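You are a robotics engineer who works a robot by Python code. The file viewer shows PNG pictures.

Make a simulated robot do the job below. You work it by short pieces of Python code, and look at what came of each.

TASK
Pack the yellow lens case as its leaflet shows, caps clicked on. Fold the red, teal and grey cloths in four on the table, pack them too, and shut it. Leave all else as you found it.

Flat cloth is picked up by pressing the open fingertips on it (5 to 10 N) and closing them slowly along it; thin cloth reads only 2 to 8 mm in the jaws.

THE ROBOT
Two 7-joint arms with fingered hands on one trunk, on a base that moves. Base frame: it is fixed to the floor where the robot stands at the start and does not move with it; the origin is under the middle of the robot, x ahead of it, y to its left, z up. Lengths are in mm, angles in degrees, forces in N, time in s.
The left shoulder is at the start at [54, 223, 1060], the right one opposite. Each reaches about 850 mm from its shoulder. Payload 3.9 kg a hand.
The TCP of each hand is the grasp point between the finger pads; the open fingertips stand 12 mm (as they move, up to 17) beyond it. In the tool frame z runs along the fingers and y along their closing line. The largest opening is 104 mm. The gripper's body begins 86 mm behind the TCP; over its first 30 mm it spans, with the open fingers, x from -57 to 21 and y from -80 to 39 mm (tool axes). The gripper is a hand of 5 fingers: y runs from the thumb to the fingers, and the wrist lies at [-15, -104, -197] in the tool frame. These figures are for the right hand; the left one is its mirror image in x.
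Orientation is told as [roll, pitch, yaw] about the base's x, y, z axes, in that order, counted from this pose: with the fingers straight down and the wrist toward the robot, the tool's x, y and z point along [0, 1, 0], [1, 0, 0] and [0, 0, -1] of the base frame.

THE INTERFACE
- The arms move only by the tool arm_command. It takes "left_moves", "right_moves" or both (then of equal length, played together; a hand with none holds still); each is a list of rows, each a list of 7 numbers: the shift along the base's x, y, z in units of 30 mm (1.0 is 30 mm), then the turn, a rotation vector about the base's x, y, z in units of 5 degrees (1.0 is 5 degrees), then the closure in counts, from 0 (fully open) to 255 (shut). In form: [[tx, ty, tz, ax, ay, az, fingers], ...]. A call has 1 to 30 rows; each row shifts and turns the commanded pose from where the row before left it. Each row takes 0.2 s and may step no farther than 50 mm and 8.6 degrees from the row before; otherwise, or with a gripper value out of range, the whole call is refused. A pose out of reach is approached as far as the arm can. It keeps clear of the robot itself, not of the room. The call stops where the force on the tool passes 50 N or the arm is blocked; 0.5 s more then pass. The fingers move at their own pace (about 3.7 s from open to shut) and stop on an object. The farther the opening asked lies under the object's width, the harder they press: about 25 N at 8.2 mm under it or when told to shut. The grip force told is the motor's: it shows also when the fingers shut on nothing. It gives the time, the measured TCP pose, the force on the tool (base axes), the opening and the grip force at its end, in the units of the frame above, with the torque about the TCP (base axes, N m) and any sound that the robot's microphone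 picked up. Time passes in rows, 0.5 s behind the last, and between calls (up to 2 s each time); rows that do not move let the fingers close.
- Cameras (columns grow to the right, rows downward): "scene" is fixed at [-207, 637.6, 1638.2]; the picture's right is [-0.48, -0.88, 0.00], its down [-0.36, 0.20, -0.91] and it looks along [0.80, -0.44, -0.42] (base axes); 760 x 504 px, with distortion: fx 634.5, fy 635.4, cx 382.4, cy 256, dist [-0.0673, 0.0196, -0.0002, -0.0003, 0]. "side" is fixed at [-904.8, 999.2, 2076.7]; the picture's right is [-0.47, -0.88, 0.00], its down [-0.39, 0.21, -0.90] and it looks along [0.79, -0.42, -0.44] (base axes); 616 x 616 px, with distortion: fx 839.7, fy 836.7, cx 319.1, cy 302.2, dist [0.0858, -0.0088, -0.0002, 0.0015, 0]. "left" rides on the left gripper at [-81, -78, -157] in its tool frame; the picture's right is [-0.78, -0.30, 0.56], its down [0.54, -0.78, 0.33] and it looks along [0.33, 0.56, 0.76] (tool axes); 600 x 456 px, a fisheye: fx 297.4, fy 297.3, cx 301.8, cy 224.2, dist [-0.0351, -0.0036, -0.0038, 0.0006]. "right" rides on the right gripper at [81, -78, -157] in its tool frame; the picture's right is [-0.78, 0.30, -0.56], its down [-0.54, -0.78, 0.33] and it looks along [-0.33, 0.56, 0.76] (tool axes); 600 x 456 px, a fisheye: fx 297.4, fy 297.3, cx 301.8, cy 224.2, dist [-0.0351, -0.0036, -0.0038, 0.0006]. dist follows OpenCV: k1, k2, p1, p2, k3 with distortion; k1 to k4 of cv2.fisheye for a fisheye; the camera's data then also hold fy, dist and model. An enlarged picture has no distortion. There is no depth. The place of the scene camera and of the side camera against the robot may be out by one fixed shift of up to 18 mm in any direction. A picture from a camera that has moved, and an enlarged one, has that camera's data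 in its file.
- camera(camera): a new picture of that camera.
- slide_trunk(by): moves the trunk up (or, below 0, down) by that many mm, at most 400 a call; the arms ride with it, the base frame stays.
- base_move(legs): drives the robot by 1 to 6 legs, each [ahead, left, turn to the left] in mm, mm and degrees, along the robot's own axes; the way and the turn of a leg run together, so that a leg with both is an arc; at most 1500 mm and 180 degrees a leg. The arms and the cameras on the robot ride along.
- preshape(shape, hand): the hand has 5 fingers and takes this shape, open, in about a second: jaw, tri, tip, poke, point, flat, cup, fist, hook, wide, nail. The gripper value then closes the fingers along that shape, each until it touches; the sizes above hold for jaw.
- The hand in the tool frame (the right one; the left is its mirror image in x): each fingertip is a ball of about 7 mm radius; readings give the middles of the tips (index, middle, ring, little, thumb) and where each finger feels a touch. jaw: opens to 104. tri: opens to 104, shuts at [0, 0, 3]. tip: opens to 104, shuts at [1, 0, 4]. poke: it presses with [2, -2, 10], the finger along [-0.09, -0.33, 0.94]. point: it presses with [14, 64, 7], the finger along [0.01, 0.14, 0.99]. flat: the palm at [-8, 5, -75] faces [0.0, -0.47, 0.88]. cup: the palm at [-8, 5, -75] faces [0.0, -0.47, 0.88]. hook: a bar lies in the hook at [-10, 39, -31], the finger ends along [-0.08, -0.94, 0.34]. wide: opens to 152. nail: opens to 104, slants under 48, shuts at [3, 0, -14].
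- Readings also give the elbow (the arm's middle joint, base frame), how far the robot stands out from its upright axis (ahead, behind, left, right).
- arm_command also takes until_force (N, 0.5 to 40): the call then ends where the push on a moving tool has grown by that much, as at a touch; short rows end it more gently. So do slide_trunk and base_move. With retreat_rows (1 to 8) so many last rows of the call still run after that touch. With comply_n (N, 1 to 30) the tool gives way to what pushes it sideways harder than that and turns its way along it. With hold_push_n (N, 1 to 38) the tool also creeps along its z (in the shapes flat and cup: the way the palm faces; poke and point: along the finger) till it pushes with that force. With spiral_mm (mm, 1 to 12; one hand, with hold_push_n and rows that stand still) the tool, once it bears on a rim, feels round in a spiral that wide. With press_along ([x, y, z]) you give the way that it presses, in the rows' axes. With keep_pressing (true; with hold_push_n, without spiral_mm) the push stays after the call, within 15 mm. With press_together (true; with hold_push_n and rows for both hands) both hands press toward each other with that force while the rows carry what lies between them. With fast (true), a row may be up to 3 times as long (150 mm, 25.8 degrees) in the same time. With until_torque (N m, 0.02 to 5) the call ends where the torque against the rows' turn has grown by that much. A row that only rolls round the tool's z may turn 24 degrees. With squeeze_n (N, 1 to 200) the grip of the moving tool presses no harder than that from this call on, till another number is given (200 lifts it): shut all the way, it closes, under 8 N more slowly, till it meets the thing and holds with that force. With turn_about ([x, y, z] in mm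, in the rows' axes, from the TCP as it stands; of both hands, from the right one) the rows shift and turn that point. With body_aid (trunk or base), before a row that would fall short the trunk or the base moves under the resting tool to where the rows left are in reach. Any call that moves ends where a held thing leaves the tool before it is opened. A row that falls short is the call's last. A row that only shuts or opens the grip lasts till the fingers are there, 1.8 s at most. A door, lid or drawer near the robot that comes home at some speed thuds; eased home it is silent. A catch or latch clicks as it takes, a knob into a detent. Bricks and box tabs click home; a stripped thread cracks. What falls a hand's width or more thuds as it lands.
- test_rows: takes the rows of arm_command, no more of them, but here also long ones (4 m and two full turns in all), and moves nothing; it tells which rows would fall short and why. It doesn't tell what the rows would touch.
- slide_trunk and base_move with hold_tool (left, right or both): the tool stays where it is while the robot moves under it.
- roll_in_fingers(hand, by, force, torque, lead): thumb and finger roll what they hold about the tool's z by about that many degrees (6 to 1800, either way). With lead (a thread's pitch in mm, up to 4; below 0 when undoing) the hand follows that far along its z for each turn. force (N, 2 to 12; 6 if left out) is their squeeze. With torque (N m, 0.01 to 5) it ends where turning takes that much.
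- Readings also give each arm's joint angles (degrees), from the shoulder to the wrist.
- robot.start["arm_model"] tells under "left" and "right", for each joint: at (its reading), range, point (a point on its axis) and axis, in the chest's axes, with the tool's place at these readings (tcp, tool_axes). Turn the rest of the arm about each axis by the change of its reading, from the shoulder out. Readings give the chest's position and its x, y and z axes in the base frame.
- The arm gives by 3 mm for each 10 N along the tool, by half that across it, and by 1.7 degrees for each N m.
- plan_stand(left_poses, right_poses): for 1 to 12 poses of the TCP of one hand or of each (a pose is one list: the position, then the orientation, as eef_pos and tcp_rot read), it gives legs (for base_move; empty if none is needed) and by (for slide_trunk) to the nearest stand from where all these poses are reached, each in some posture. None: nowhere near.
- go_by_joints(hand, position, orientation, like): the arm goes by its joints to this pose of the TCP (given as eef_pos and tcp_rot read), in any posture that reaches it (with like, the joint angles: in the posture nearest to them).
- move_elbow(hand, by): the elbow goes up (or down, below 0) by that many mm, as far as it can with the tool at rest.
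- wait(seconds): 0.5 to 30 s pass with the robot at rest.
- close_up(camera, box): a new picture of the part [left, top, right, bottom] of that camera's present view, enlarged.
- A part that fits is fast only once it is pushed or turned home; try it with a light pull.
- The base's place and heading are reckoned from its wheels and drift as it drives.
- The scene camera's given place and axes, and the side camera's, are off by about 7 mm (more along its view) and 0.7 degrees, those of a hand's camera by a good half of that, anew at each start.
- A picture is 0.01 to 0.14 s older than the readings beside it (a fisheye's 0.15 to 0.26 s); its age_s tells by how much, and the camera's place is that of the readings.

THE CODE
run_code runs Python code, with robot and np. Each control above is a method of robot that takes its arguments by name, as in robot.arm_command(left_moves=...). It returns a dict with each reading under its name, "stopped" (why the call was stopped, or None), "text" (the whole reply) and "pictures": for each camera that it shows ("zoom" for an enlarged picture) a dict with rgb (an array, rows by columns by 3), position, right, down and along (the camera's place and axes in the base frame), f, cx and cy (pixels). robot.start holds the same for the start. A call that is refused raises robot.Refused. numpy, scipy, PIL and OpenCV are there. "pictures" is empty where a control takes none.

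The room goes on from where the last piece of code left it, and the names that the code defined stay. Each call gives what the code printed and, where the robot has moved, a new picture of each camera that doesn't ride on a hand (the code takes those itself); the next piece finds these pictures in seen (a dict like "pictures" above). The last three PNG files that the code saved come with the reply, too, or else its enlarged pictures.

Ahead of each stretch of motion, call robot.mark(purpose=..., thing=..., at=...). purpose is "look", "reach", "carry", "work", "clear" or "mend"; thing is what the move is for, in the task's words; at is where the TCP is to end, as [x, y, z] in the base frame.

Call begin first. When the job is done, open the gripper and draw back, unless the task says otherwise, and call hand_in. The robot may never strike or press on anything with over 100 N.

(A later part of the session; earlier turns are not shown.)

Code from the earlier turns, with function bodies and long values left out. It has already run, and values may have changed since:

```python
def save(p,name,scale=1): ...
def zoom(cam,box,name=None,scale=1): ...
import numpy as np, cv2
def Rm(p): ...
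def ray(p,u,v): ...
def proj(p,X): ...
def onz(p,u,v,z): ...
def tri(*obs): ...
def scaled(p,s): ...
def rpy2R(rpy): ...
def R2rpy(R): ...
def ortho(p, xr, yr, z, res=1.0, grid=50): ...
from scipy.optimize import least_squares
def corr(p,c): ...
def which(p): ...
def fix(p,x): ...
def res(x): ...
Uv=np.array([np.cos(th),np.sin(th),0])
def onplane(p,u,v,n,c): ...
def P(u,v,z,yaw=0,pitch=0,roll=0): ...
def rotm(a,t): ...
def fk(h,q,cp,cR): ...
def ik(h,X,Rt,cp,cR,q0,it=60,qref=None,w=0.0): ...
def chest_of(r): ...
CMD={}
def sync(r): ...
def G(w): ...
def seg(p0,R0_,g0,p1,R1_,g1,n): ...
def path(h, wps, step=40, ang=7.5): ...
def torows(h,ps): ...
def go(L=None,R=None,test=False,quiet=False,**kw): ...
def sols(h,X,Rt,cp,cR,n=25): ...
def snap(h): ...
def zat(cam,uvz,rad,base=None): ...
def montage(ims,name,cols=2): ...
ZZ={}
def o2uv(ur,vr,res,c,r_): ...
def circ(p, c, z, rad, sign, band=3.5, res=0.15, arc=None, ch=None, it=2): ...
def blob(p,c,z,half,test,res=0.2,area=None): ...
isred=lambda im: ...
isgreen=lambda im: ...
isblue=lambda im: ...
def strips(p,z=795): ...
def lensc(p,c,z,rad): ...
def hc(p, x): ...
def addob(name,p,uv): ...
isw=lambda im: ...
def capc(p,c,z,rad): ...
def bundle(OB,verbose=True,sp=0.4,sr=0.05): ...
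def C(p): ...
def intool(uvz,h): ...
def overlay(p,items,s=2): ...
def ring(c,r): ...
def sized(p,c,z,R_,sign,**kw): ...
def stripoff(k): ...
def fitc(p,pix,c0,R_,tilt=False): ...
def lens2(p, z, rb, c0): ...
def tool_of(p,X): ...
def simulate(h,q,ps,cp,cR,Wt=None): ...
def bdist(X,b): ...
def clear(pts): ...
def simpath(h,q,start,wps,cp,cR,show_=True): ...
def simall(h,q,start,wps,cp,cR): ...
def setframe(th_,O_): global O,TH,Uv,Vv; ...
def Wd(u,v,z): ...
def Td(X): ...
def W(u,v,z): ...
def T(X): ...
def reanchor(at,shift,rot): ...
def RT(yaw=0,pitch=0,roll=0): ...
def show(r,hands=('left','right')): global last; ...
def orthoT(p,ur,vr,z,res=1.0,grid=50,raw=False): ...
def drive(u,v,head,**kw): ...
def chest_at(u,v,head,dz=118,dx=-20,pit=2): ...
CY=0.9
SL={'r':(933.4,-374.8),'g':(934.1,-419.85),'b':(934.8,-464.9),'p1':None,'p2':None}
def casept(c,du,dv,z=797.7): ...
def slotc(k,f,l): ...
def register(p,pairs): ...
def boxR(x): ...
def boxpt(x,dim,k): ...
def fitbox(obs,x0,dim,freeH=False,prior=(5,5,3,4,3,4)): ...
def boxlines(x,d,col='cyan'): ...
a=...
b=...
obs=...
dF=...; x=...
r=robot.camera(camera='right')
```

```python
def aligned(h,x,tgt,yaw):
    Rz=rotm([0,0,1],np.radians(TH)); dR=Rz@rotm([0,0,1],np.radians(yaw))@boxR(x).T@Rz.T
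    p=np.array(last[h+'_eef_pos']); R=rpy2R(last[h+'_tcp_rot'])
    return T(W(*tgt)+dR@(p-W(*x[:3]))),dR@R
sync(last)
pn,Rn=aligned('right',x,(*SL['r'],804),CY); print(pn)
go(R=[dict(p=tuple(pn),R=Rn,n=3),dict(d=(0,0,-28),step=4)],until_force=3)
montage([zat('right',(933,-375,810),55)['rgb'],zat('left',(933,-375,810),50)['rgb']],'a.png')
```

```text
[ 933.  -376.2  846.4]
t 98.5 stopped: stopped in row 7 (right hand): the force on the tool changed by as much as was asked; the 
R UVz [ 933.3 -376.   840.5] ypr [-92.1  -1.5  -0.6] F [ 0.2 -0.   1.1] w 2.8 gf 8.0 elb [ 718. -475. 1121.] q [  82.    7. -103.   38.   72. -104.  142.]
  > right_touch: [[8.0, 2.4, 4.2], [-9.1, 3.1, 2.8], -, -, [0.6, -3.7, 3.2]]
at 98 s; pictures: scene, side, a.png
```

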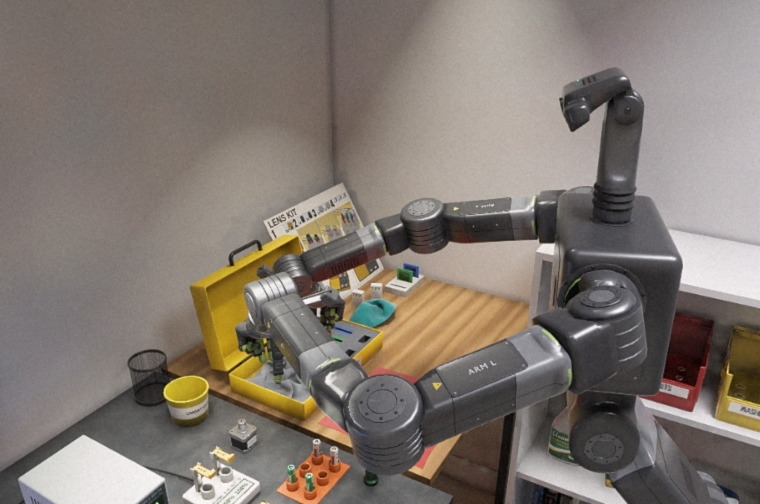

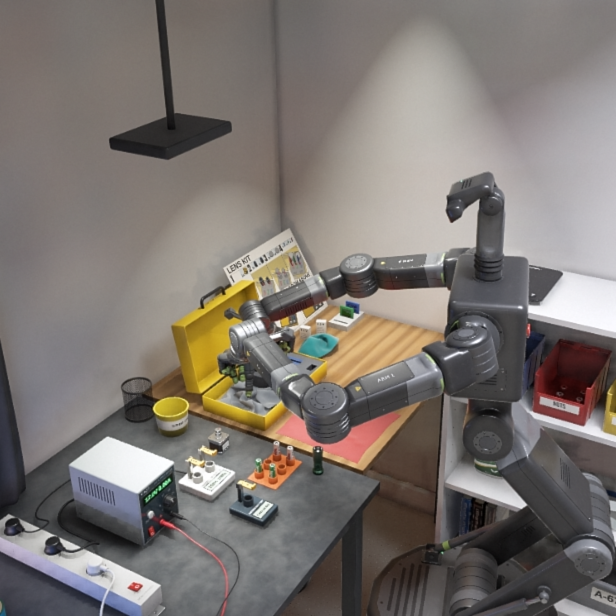

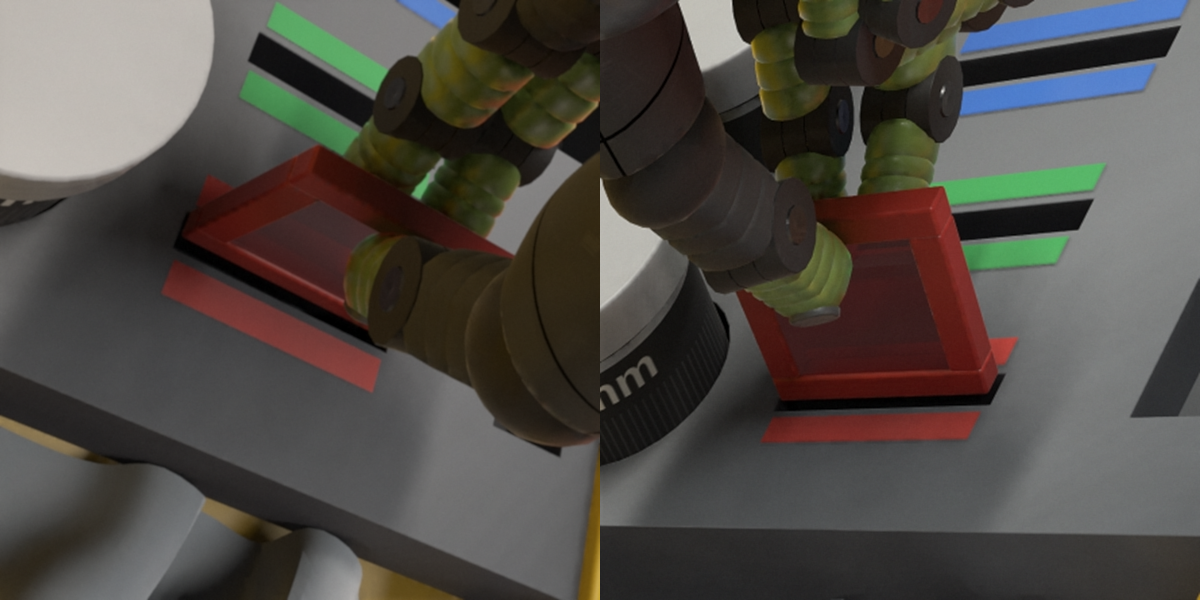

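```python
Za=zat('right',(933,-375,805),42); Zb=zat('left',(933,-375,805),40)
montage([orthoT(C(Z_),(898,968),(-395,-355),797.7,0.08,grid=5) for Z_ in (Za,Zb)],'a.png')
```

```text
at 98 s; pictures: a.png
```

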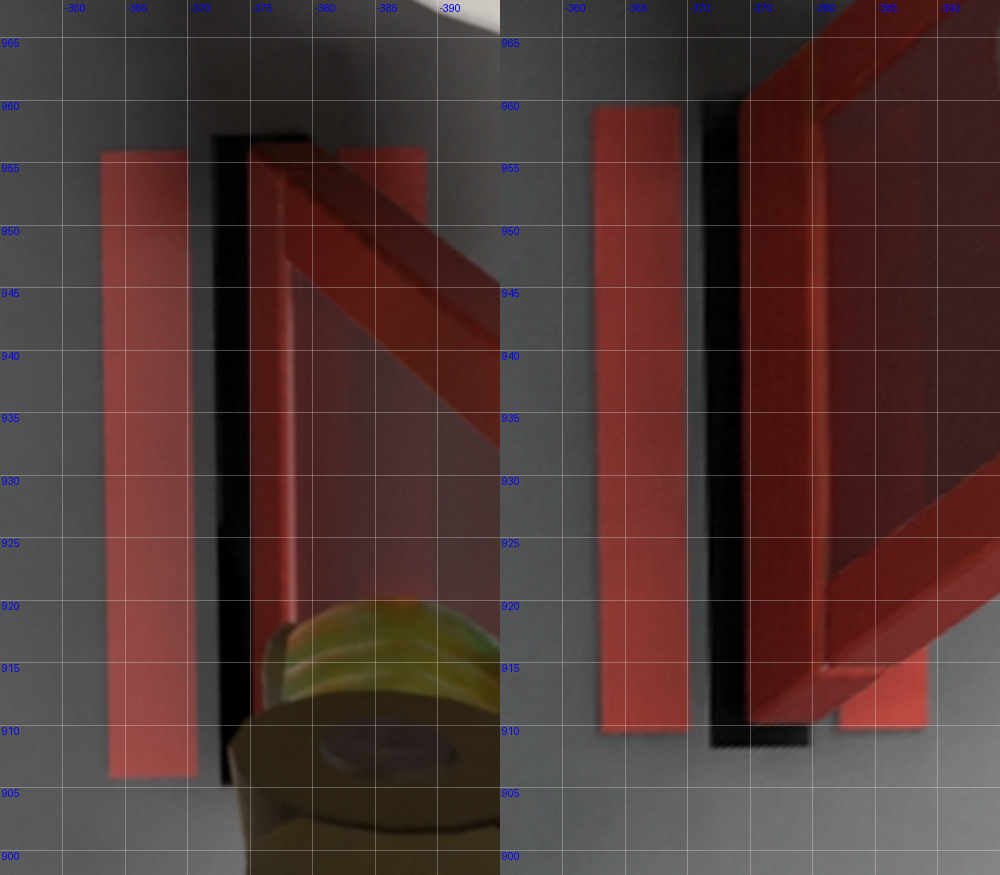

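```python
sync(last)
go(R=[dict(d=(-0.5,1.8,2),n=2),dict(n=1),dict(d=(0,0,-25),step=4)],until_force=3)
montage([zat('right',(933,-375,810),55)['rgb'],zat('left',(933,-375,810),50)['rgb']],'a.png')
```

```text
t 101.2 stopped: stopped in row 10 (right hand): the force on the tool changed by as much as was asked; the
R UVz [ 932.6 -374.4  820.5] ypr [-92.1  -1.4  -0.6] F [0.1 0.  1.5] w 2.8 gf 8.2 elb [ 713. -466. 1108.] q [  80.    5. -103.   34.   71. -102.  141.]
  > right_touch: [[8.0, 1.9, 3.5], [-9.2, 3.3, 3.5], -, -, [0.1, -4.6, 3.1]]
at 101 s; pictures: scene, side, a.png
```

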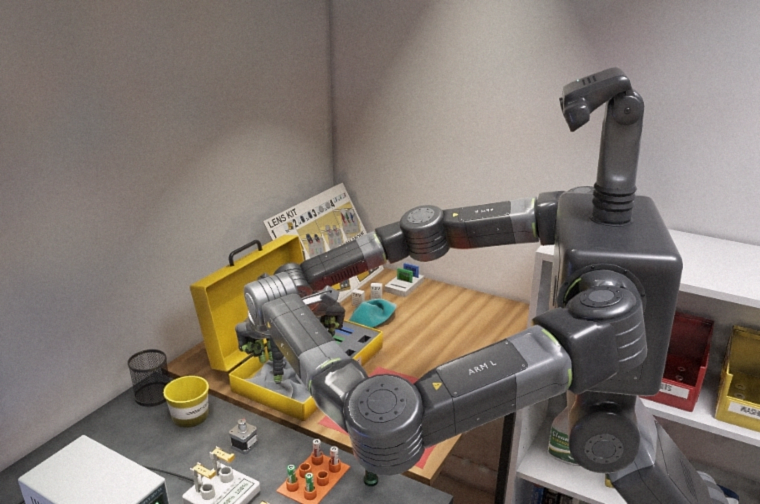

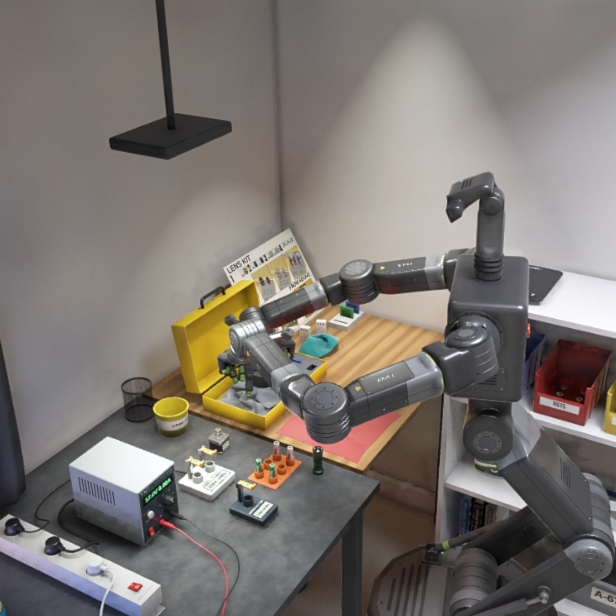

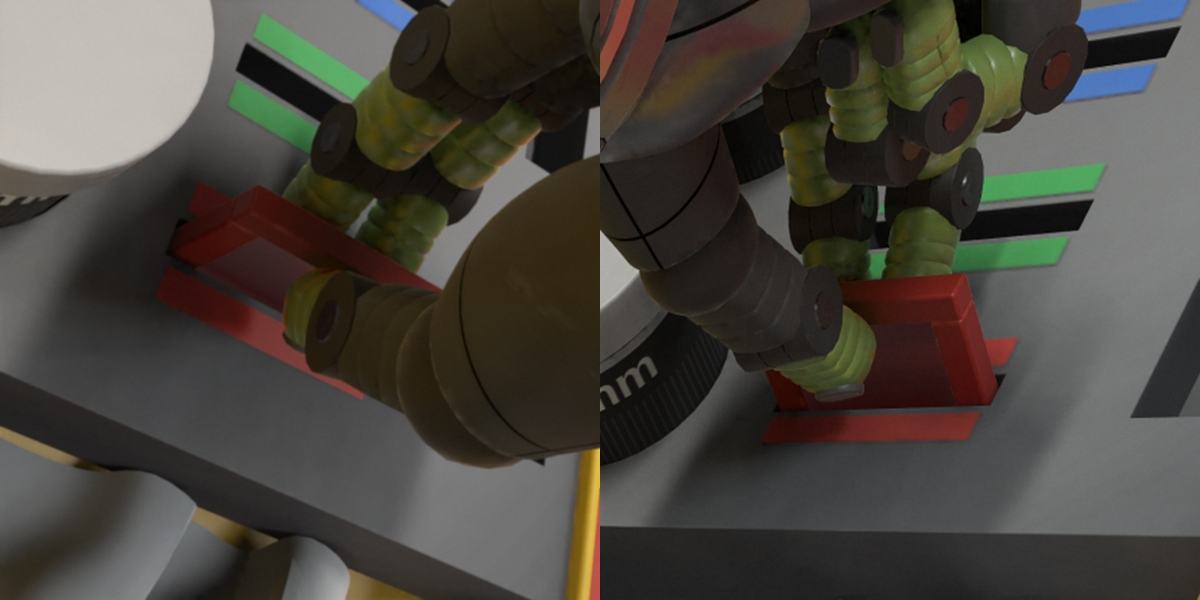

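```python
sync(last)
robot.mark(purpose='clear',thing='red filter',at=list(W(933,-375,862)))
go(R=[dict(g=G(17),n=1),dict(d=(0,0,42),step=21)],quiet=True)
robot.mark(purpose='reach',thing='green filter',at=list(W(960.3,-830.8,801)))
go(R=[dict(p=(945,-600,866),R=RT(-92,-1)),dict(p=(960.3,-815,855),R=RT(-92.3,-1)),dict(p=(960.3,-830.6,832),step=20)])
ZZ['filR22']=zat('right',(960,-845,800),60)
montage([ZZ['filR22']['rgb'],orthoT(C(ZZ['filR22']),(920,1000),(-900,-810),809,0.15,grid=10)],'a.png')
save(zat('left',(933,-400,810),75),'b.png')
```

```text
t 107.1 stopped: 
R UVz [ 960.2 -830.7  832.5] ypr [-92.6  -1.3  -0.2] F [-0.  -0.2  0.3] w 16.4 gf 0.0 elb [ 668. -747. 1140.] q [  80.   57. -104.   50.   63.  -80.  113.]
at 107 s; pictures: scene, side, a.png, b.png
```

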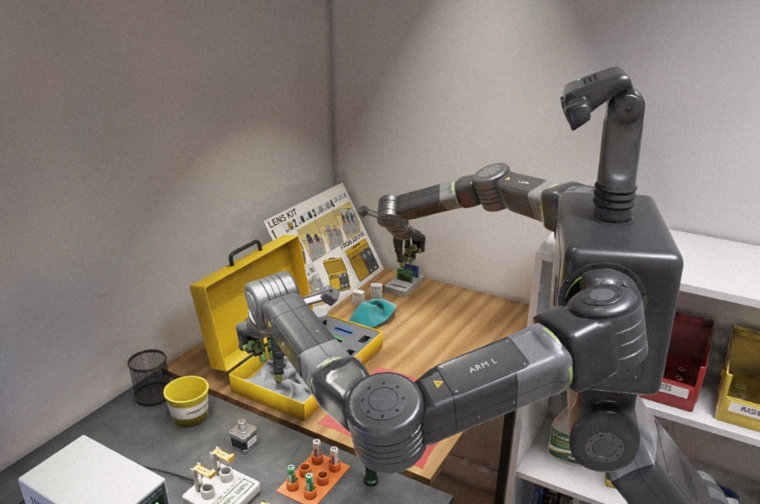

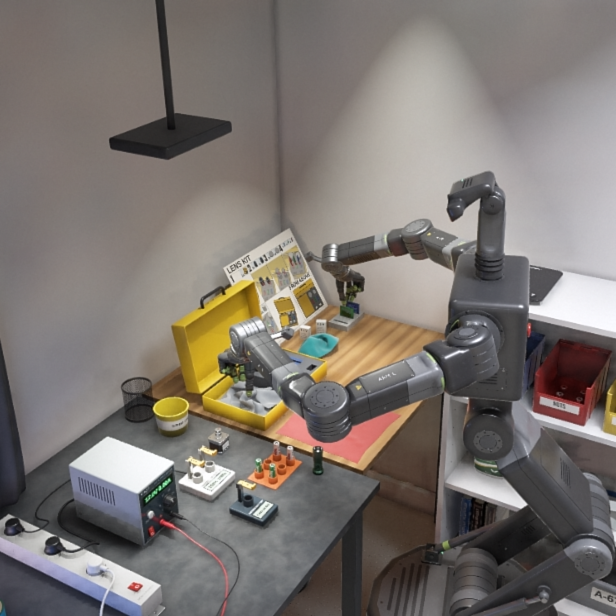

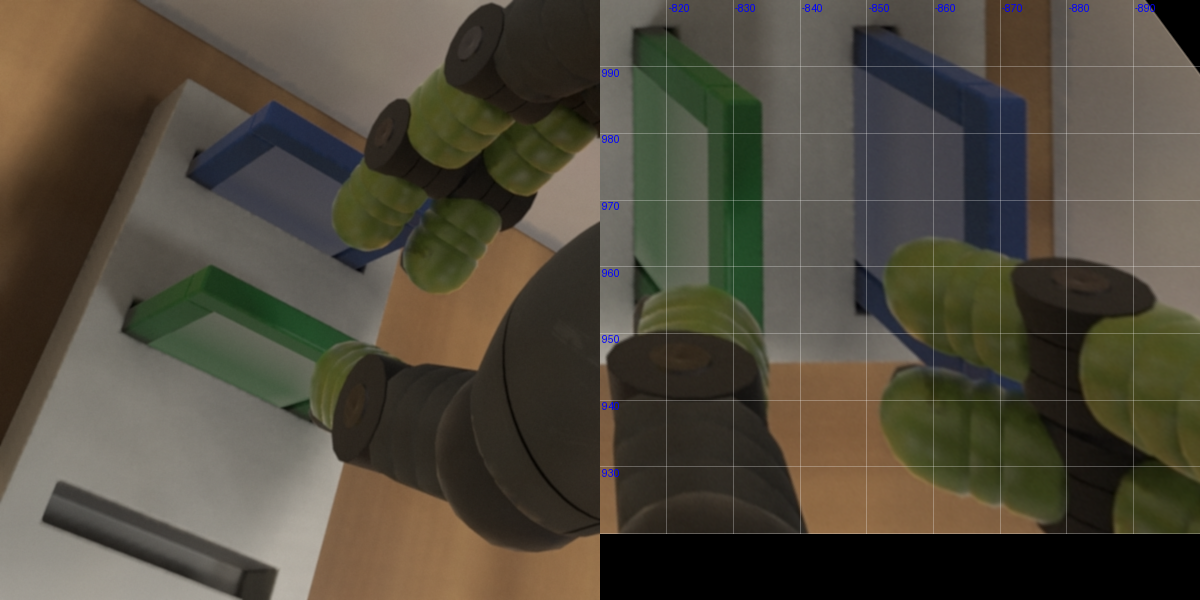

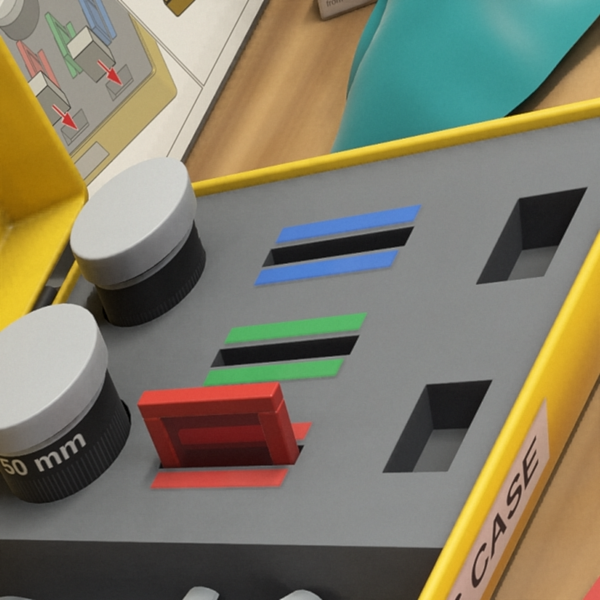

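```python
def filter_carry(name,pick,slot,dpitch=0):
    sync(last)
    go(R=[dict(p=(pick[0],pick[1],801),R=RT(-92.5,-1.2,-0.3),n=3),dict(g=255,n=1)],squeeze_n=8)
    assert last['right_grip_force']>5
    sync(last)
    robot.mark(purpose='carry',thing=name,at=list(W(*slot,821)))
    tp_=(slot[0]-0.8,slot[1]+0.4)
    go(R=[dict(d=(0,0,24),step=8),dict(d=(0,0,28),step=30),dict(p=(937,-570,864),R=RT(-92.1,-1.3,-0.5)),dict(p=(tp_[0],tp_[1]-15,860)),dict(p=(*tp_,843.5),step=10)])
    Za=zat('right',(*slot,805),42); Zb=zat('left',(*slot,805),40)
    zb=last['right_eef_pos'][2]-42.5
    montage([orthoT(C(Z_),(slot[0]-35,slot[0]+35),(slot[1]-20,slot[1]+20),797.7,0.08,grid=5) for Z_ in (Za,Zb)],'a.png')
    print('foot z',zb,'cams',T(Za['position']),T(Zb['position']))
    return Za,Zb,zb
Za,Zb,zb=filter_carry('green filter',(960.2,-831.3),SL['g'])
```

```text
t 109.5 stopped: 
R UVz [ 959.7 -831.4  800.8] ypr [-92.7  -1.3  -0.2] F [ 0.1 -0.2  0.3] w 0.3 gf 7.8 elb [ 674. -735. 1125.] q [  78.   54. -107.   45.   66.  -76.  114.]
  > right_touch: [[8.3, 1.2, 5.2], [-9.4, 2.4, 3.8], -, -, [-0.3, -4.3, 3.1]]
t 114.3 stopped: 
R UVz [ 933.6 -418.7  842.9] ypr [-91.6  -1.1  -0.7] F [0.2 0.3 0.3] w 1.0 gf 8.3 elb [ 727. -528. 1124.] q [  82.   17. -101.   50.   70. -105.  144.]
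  > right_touch: [[8.5, 1.4, 3.5], [-9.0, 3.0, 3.8], -, -, [-0.9, -4.1, 3.1]]
foot z 800.4 cams [1019.  -339.7  997.1] [ 710.7  -91.  1116.4]
at 114 s; pictures: scene, side, a.png
```

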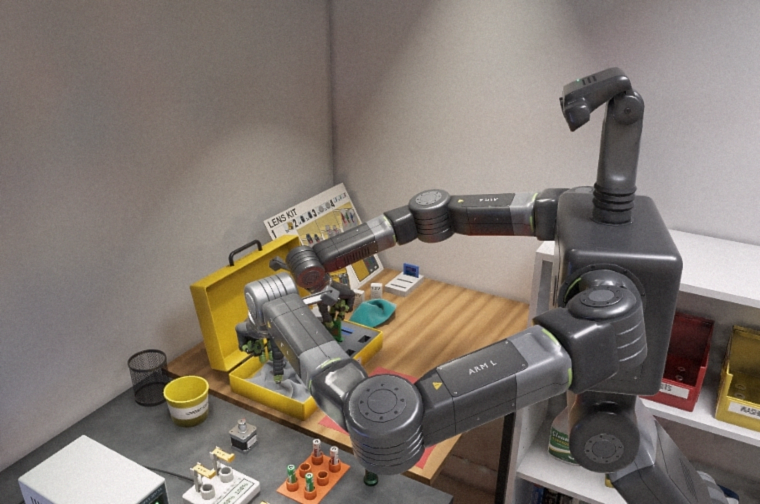

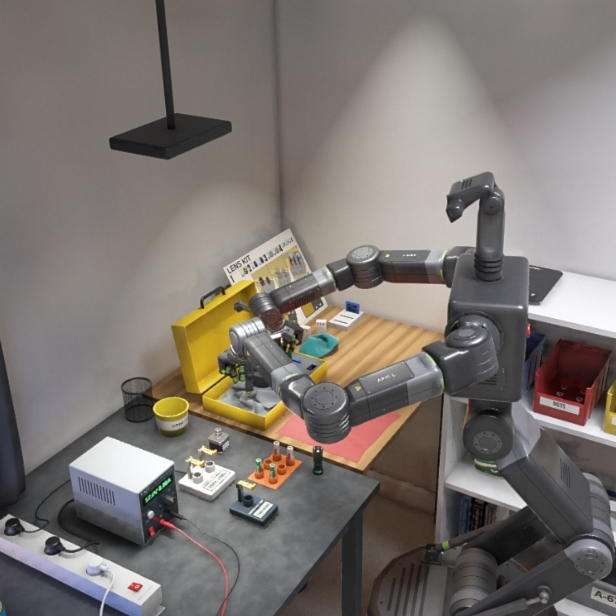

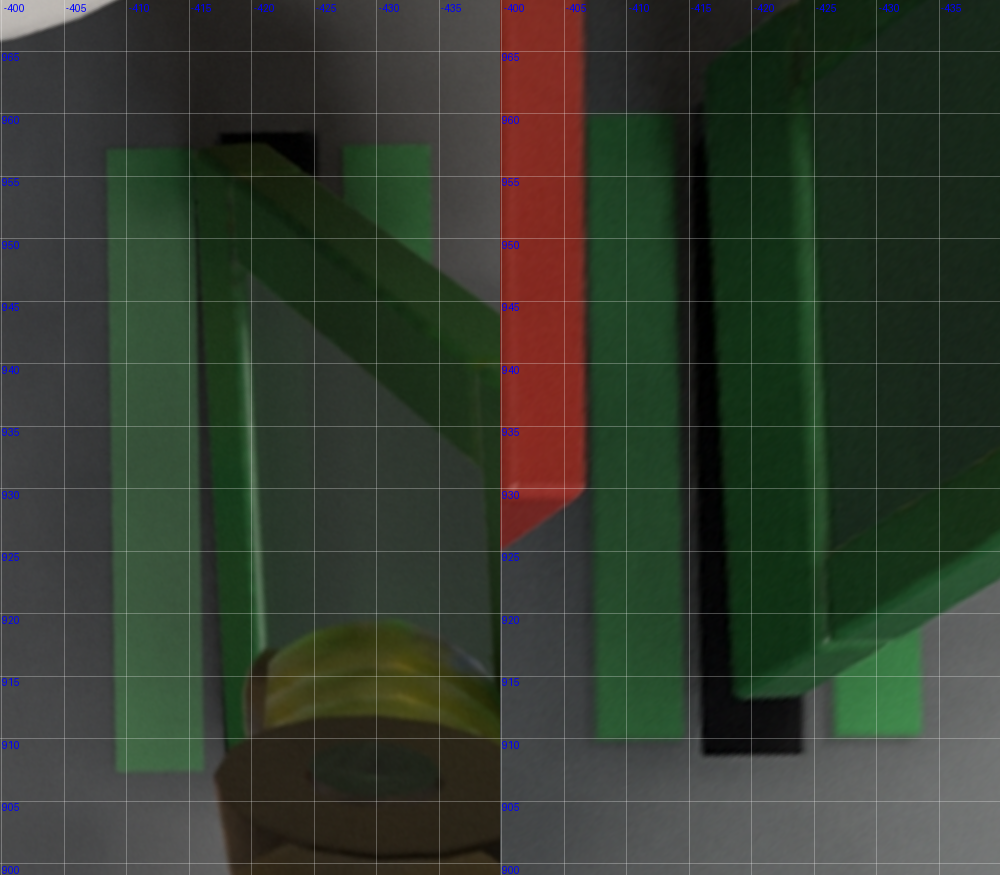

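```python
sync(last)
go(R=[dict(d=(-0.9,-1.4,0),R=RT(-93.6,-4.6,-0.7),n=3),dict(n=1),dict(d=(0,0,-27),step=4)],until_force=3)
Za=zat('right',(*SL['g'],805),42); Zb=zat('left',(*SL['g'],805),40); slot=SL['g']
montage([orthoT(C(Z_),(slot[0]-35,slot[0]+35),(slot[1]-20,slot[1]+20),797.7,0.08,grid=5) for Z_ in (Za,Zb)],'a.png')
```

```text
t 116.1 stopped: stopped in row 7 (right hand): the force on the tool changed by as much as was asked; the 
R UVz [ 932.8 -420.   840.2] ypr [-93.6  -4.6  -0.5] F [-0.3 -0.1  1.4] w 1.0 gf 7.4 elb [ 724. -510. 1118.] q [  81.   14. -101.   45.   69. -107.  144.]
  > right_touch: [[9.3, 0.4, 4.0], [-8.9, 3.9, 3.0], -, -, [0.7, -4.5, 3.0]]
at 116 s; pictures: scene, side, a.png
```

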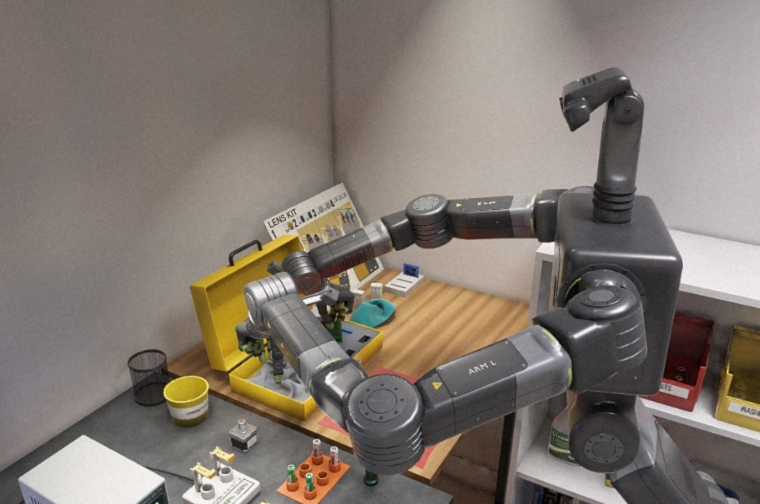

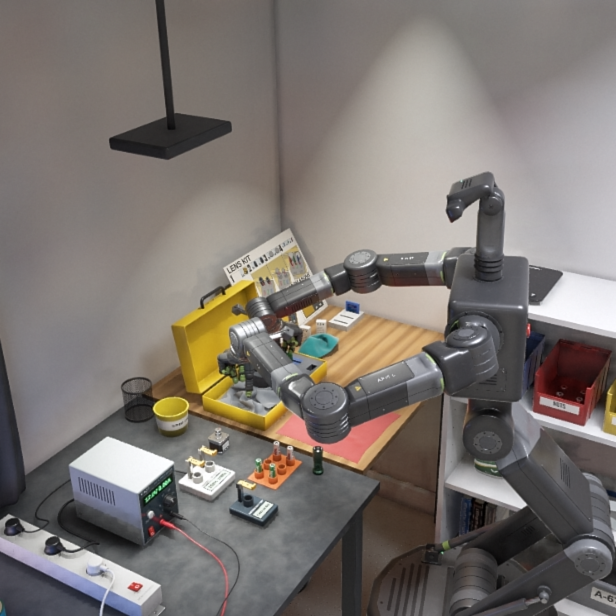

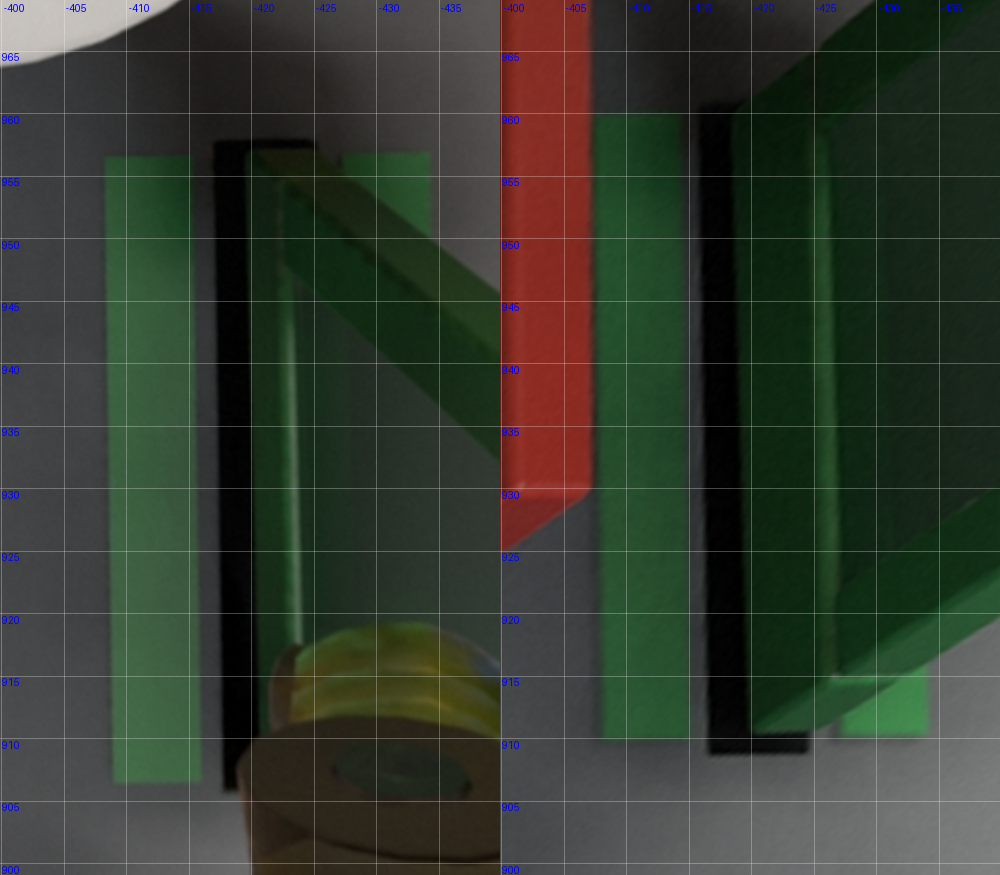

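```python
sync(last)
go(R=[dict(d=(-0.4,1.7,2),n=2),dict(n=1),dict(d=(0,0,-25),step=4)],until_force=3)
montage([zat('right',(*SL['g'],810),55)['rgb'],zat('left',(*SL['g'],810),50)['rgb']],'a.png')
```

```text
t 118.9 stopped: stopped in row 10 (right hand): the force on the tool changed by as much as was asked; the
R UVz [ 932.1 -418.5  820.6] ypr [-93.6  -4.5  -0.5] F [ 0.2 -0.4  1.1] w 0.3 gf 8.0 elb [ 721. -502. 1106.] q [  79.   12. -101.   42.   68. -105.  143.]
  > right_touch: [[9.4, 1.4, 4.0], [-7.9, 2.7, 4.4], -, -, [0.7, -4.2, 2.8]]
at 119 s; pictures: scene, side, a.png
```

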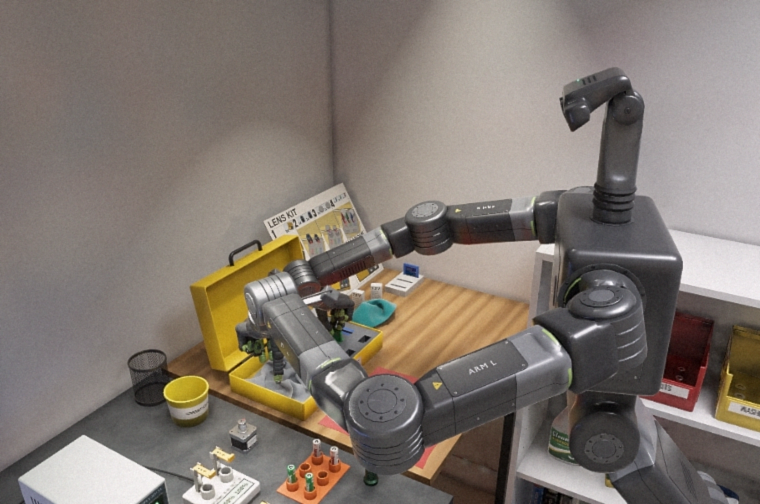

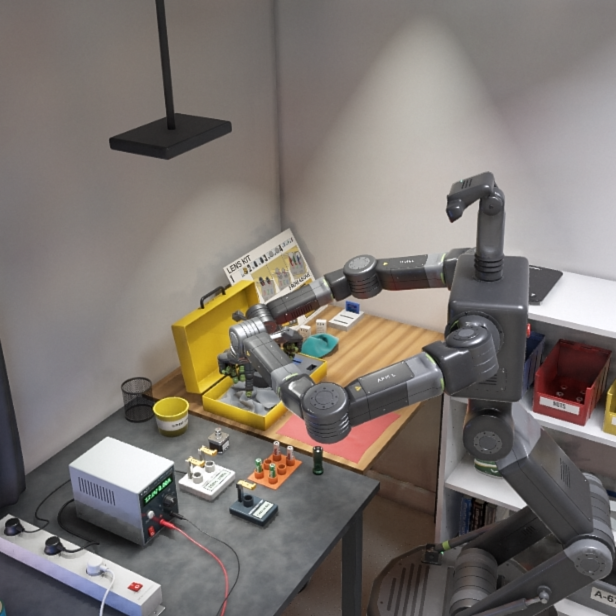

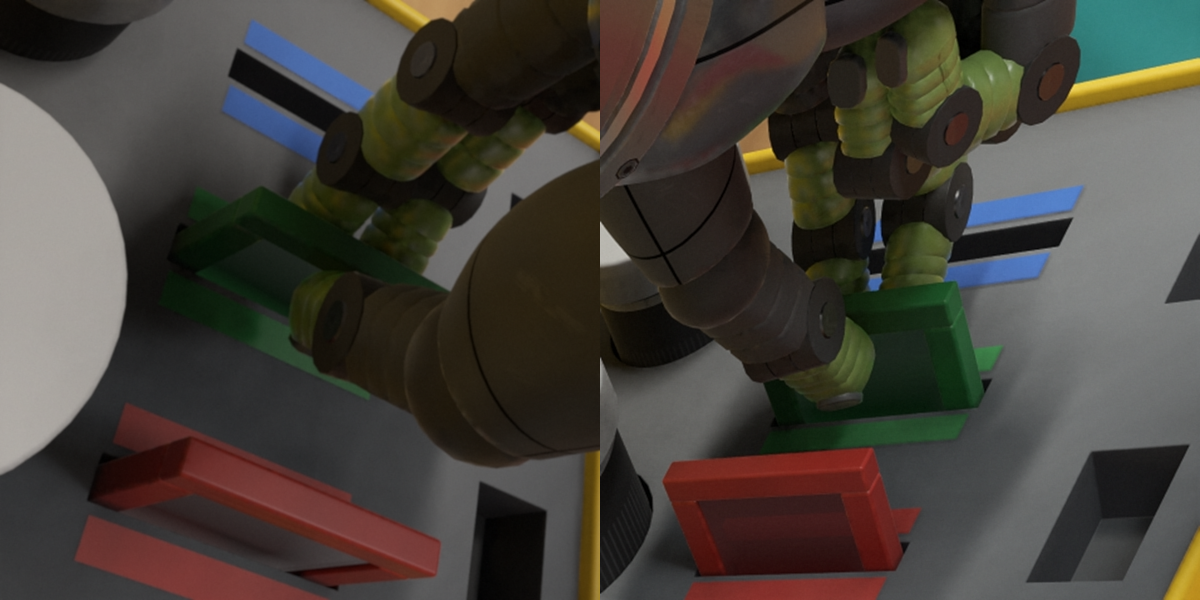

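```python
sync(last)
robot.mark(purpose='clear',thing='green filter',at=list(W(932,-418,862)))
go(R=[dict(g=G(16),n=1),dict(d=(0,0,42),step=21)],quiet=True)
robot.mark(purpose='reach',thing='blue filter',at=list(W(960.5,-871,801)))
go(R=[dict(p=(945,-620,866),R=RT(-93.6,-4.5,-0.3)),dict(p=(960.5,-830,850)),dict(p=(960.5,-864,830),step=14)])
ZZ['filR23']=zat('right',(960,-875,810),65)
montage([ZZ['filR23']['rgb'],orthoT(C(ZZ['filR23']),(920,1000),(-920,-830),809,0.15,grid=10)],'a.png')
save(zoom('side',[320,255,400,335]),'b.png',1.3)
a=C(ZZ['filR23']); print(T(a['position']))
```

```text
t 125.0 stopped: 
R UVz [ 960.7 -864.4  829.3] ypr [-93.7  -4.4  -0.5] F [0.1 0.4 0.1] w 14.0 gf 0.0 elb [ 670. -740. 1130.] q [  78.   56. -102.   42.   61.  -78.  110.]
[1048.  -780.1  978.6]
at 125 s; pictures: scene, side, a.png, b.png
```

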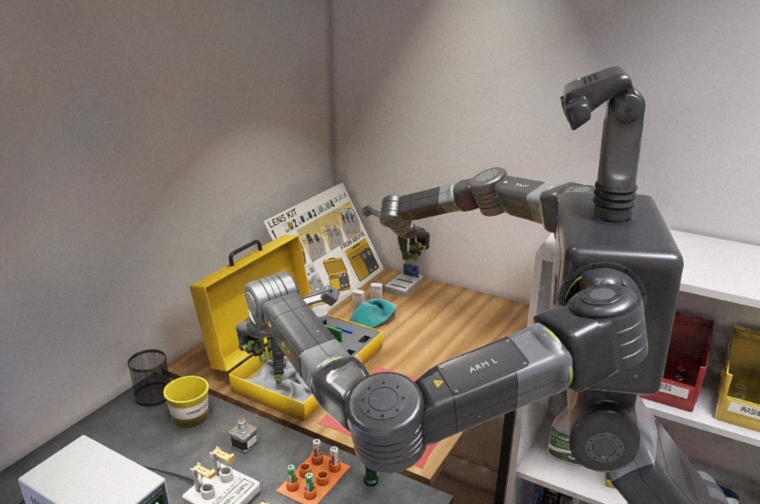

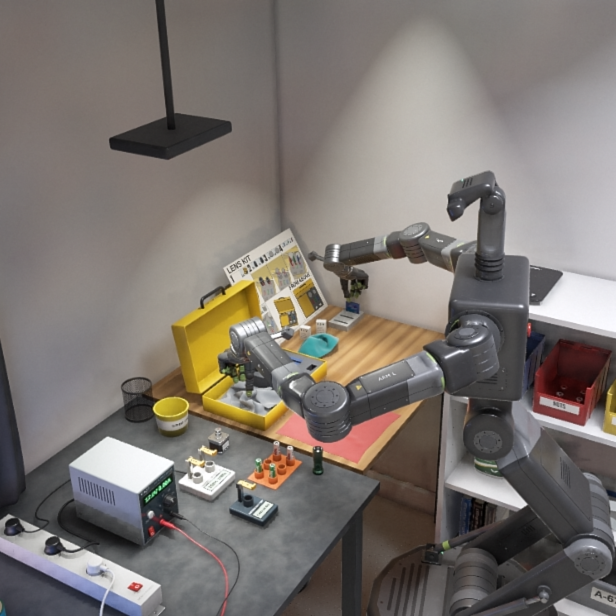

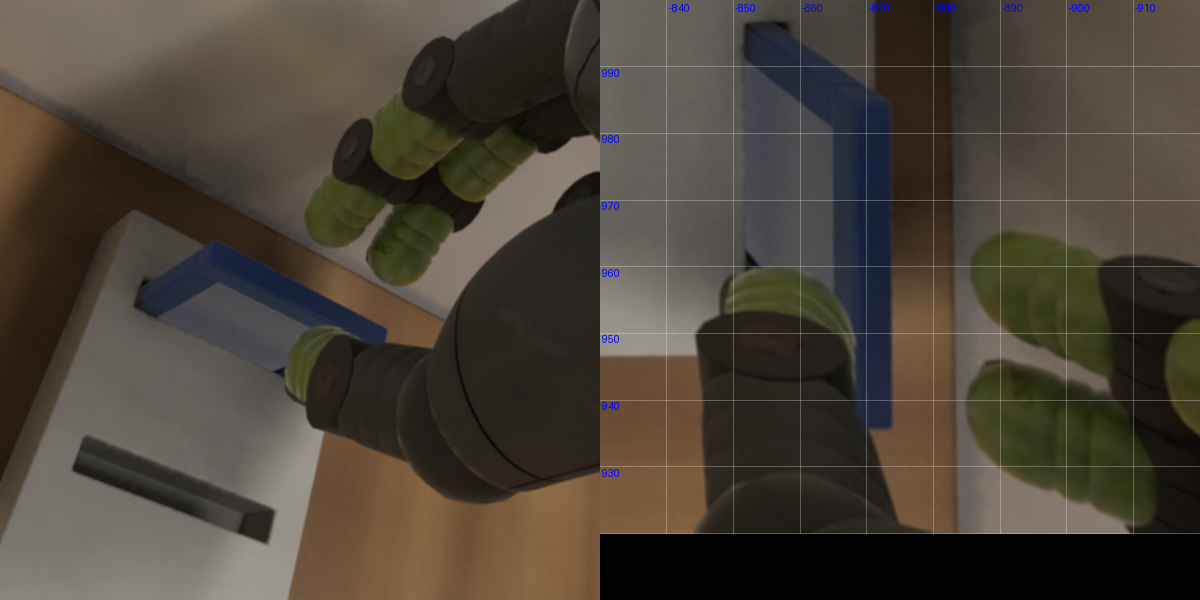

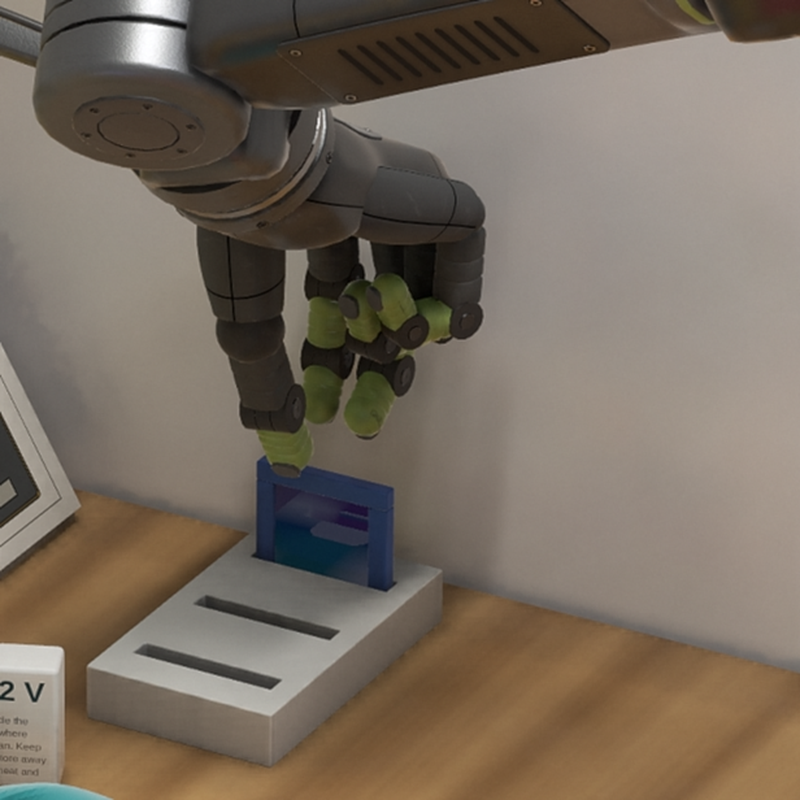

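```python
print('PIP',T(onplane(a,425,72,Uv,W(978.7,0,0)@Uv)))
sync(last)
go(R=[dict(p=(960.4,-870.4,823),g=G(17),n=2),dict(p=(960.4,-870.7,801),n=3)],until_force=4)
if not last['stopped']:
    go(R=[dict(g=255,n=1)],squeeze_n=8)
    assert last['right_grip_force']>5
    sync(last); slot=SL['b']
    robot.mark(purpose='carry',thing='blue filter',at=list(W(*slot,821)))
    tp_=(slot[0]-1.6,slot[1]+1.3)
    go(R=[dict(d=(0,0,24),step=8),dict(d=(0,8,28),step=30),dict(p=(937,-570,864),R=RT(-93.6,-4.5,-0.5)),dict(p=(tp_[0],tp_[1]-15,858)),dict(p=(*tp_,843.5),step=10)])
    Za=zat('right',(*slot,805),42); Zb=zat('left',(*slot,805),40)
    montage([orthoT(C(Z_),(slot[0]-35,slot[0]+35),(slot[1]-20,slot[1]+20),797.7,0.08,grid=5) for Z_ in (Za,Zb)],'a.png')
    print('cams',T(Za['position']),T(Zb['position']))
```

```text
PIP [ 978.7 -891.5  869.8]
t 126.7 stopped: 
R UVz [ 960.3 -871.1  801.1] ypr [-93.7  -4.4  -0.5] F [ 0.1  0.  -0.1] w 14.0 gf 0.0 elb [ 675. -727. 1111.] q [  73.   52. -101.   36.   62.  -74.  108.]
t 128.3 stopped: 
R UVz [ 960.5 -871.4  801.4] ypr [-93.7  -4.4  -0.5] F [ 0.3 -0.2  0.1] w 0.0 gf 8.4 elb [ 675. -727. 1111.] q [  73.   52. -101.   36.   62.  -74.  108.]
  > right_touch: [[8.8, 1.3, 4.3], [-9.4, 2.7, 1.9], -, -, [0.9, -3.8, 4.0]]
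t 132.9 stopped: 
R UVz [ 933.1 -462.6  844. ] ypr [-93.7  -4.5  -0.5] F [ 0.1 -0.3  0.1] w 0.0 gf 8.2 elb [ 728. -556. 1123.] q [  82.   22. -100.   54.   67. -108.  145.]
  > right_touch: [[9.7, 1.4, 5.1], [-8.8, 2.9, 4.1], -, -, [0.9, -3.4, 4.7]]
cams [1021.4 -377.5  993.3] [ 710.7  -91.1 1116.5]
at 133 s; pictures: scene, side, a.png
```

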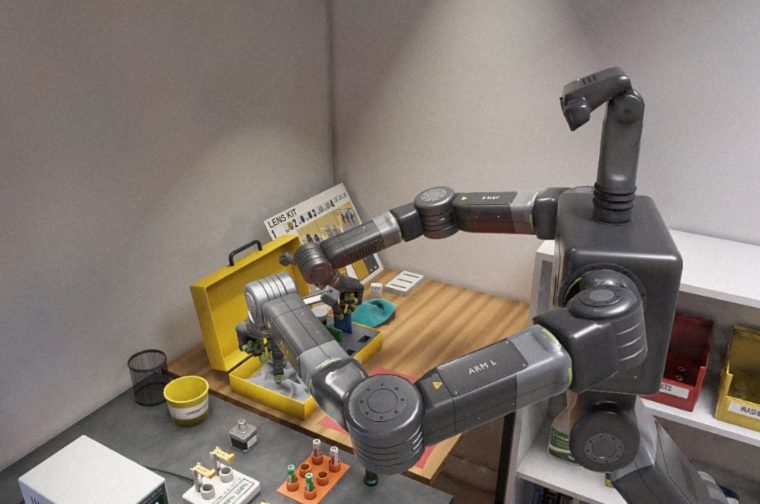

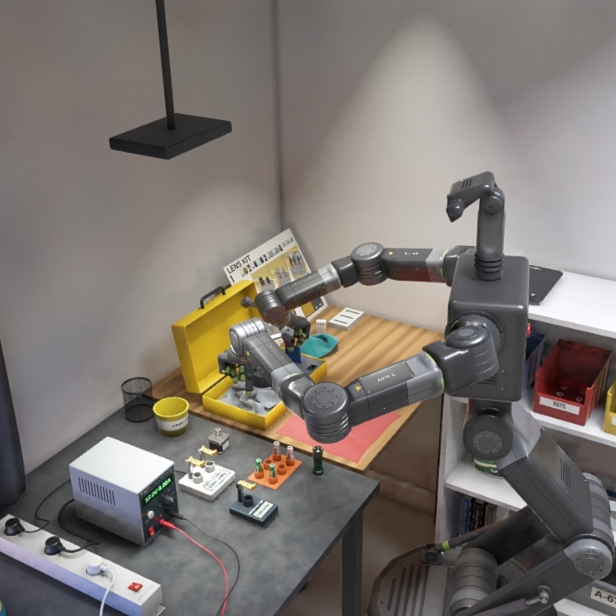

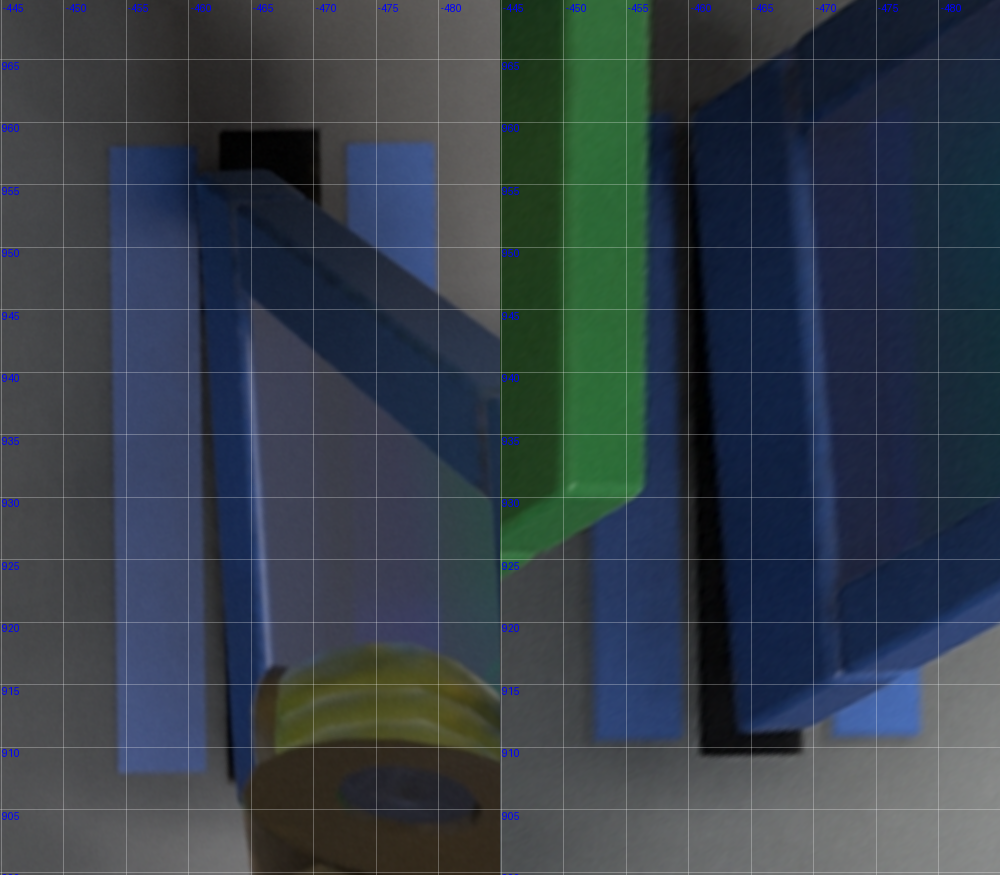

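```python
sync(last)
go(R=[dict(d=(1.3,-2.0,-1),R=RT(-96.6,-4.5,-0.5),n=2)])
Za=zat('right',(*slot,805),42); Zb=zat('left',(*slot,805),40)
montage([orthoT(C(Z_),(slot[0]-35,slot[0]+35),(slot[1]-20,slot[1]+20),797.7,0.08,grid=5) for Z_ in (Za,Zb)],'a.png')
```

```text
t 133.6 stopped: 
R UVz [ 934.2 -465.4  842.5] ypr [-96.4  -4.6  -0.6] F [ 0.   0.  -0.4] w 0.0 gf 8.0 elb [ 727. -551. 1120.] q [  81.   21. -100.   51.   68. -108.  145.]
  > right_touch: [[9.3, 0.5, 3.2], [-8.8, 2.5, 4.0], -, -, [0.1, -3.7, 4.4]]
at 134 s; pictures: scene, side, a.png
```

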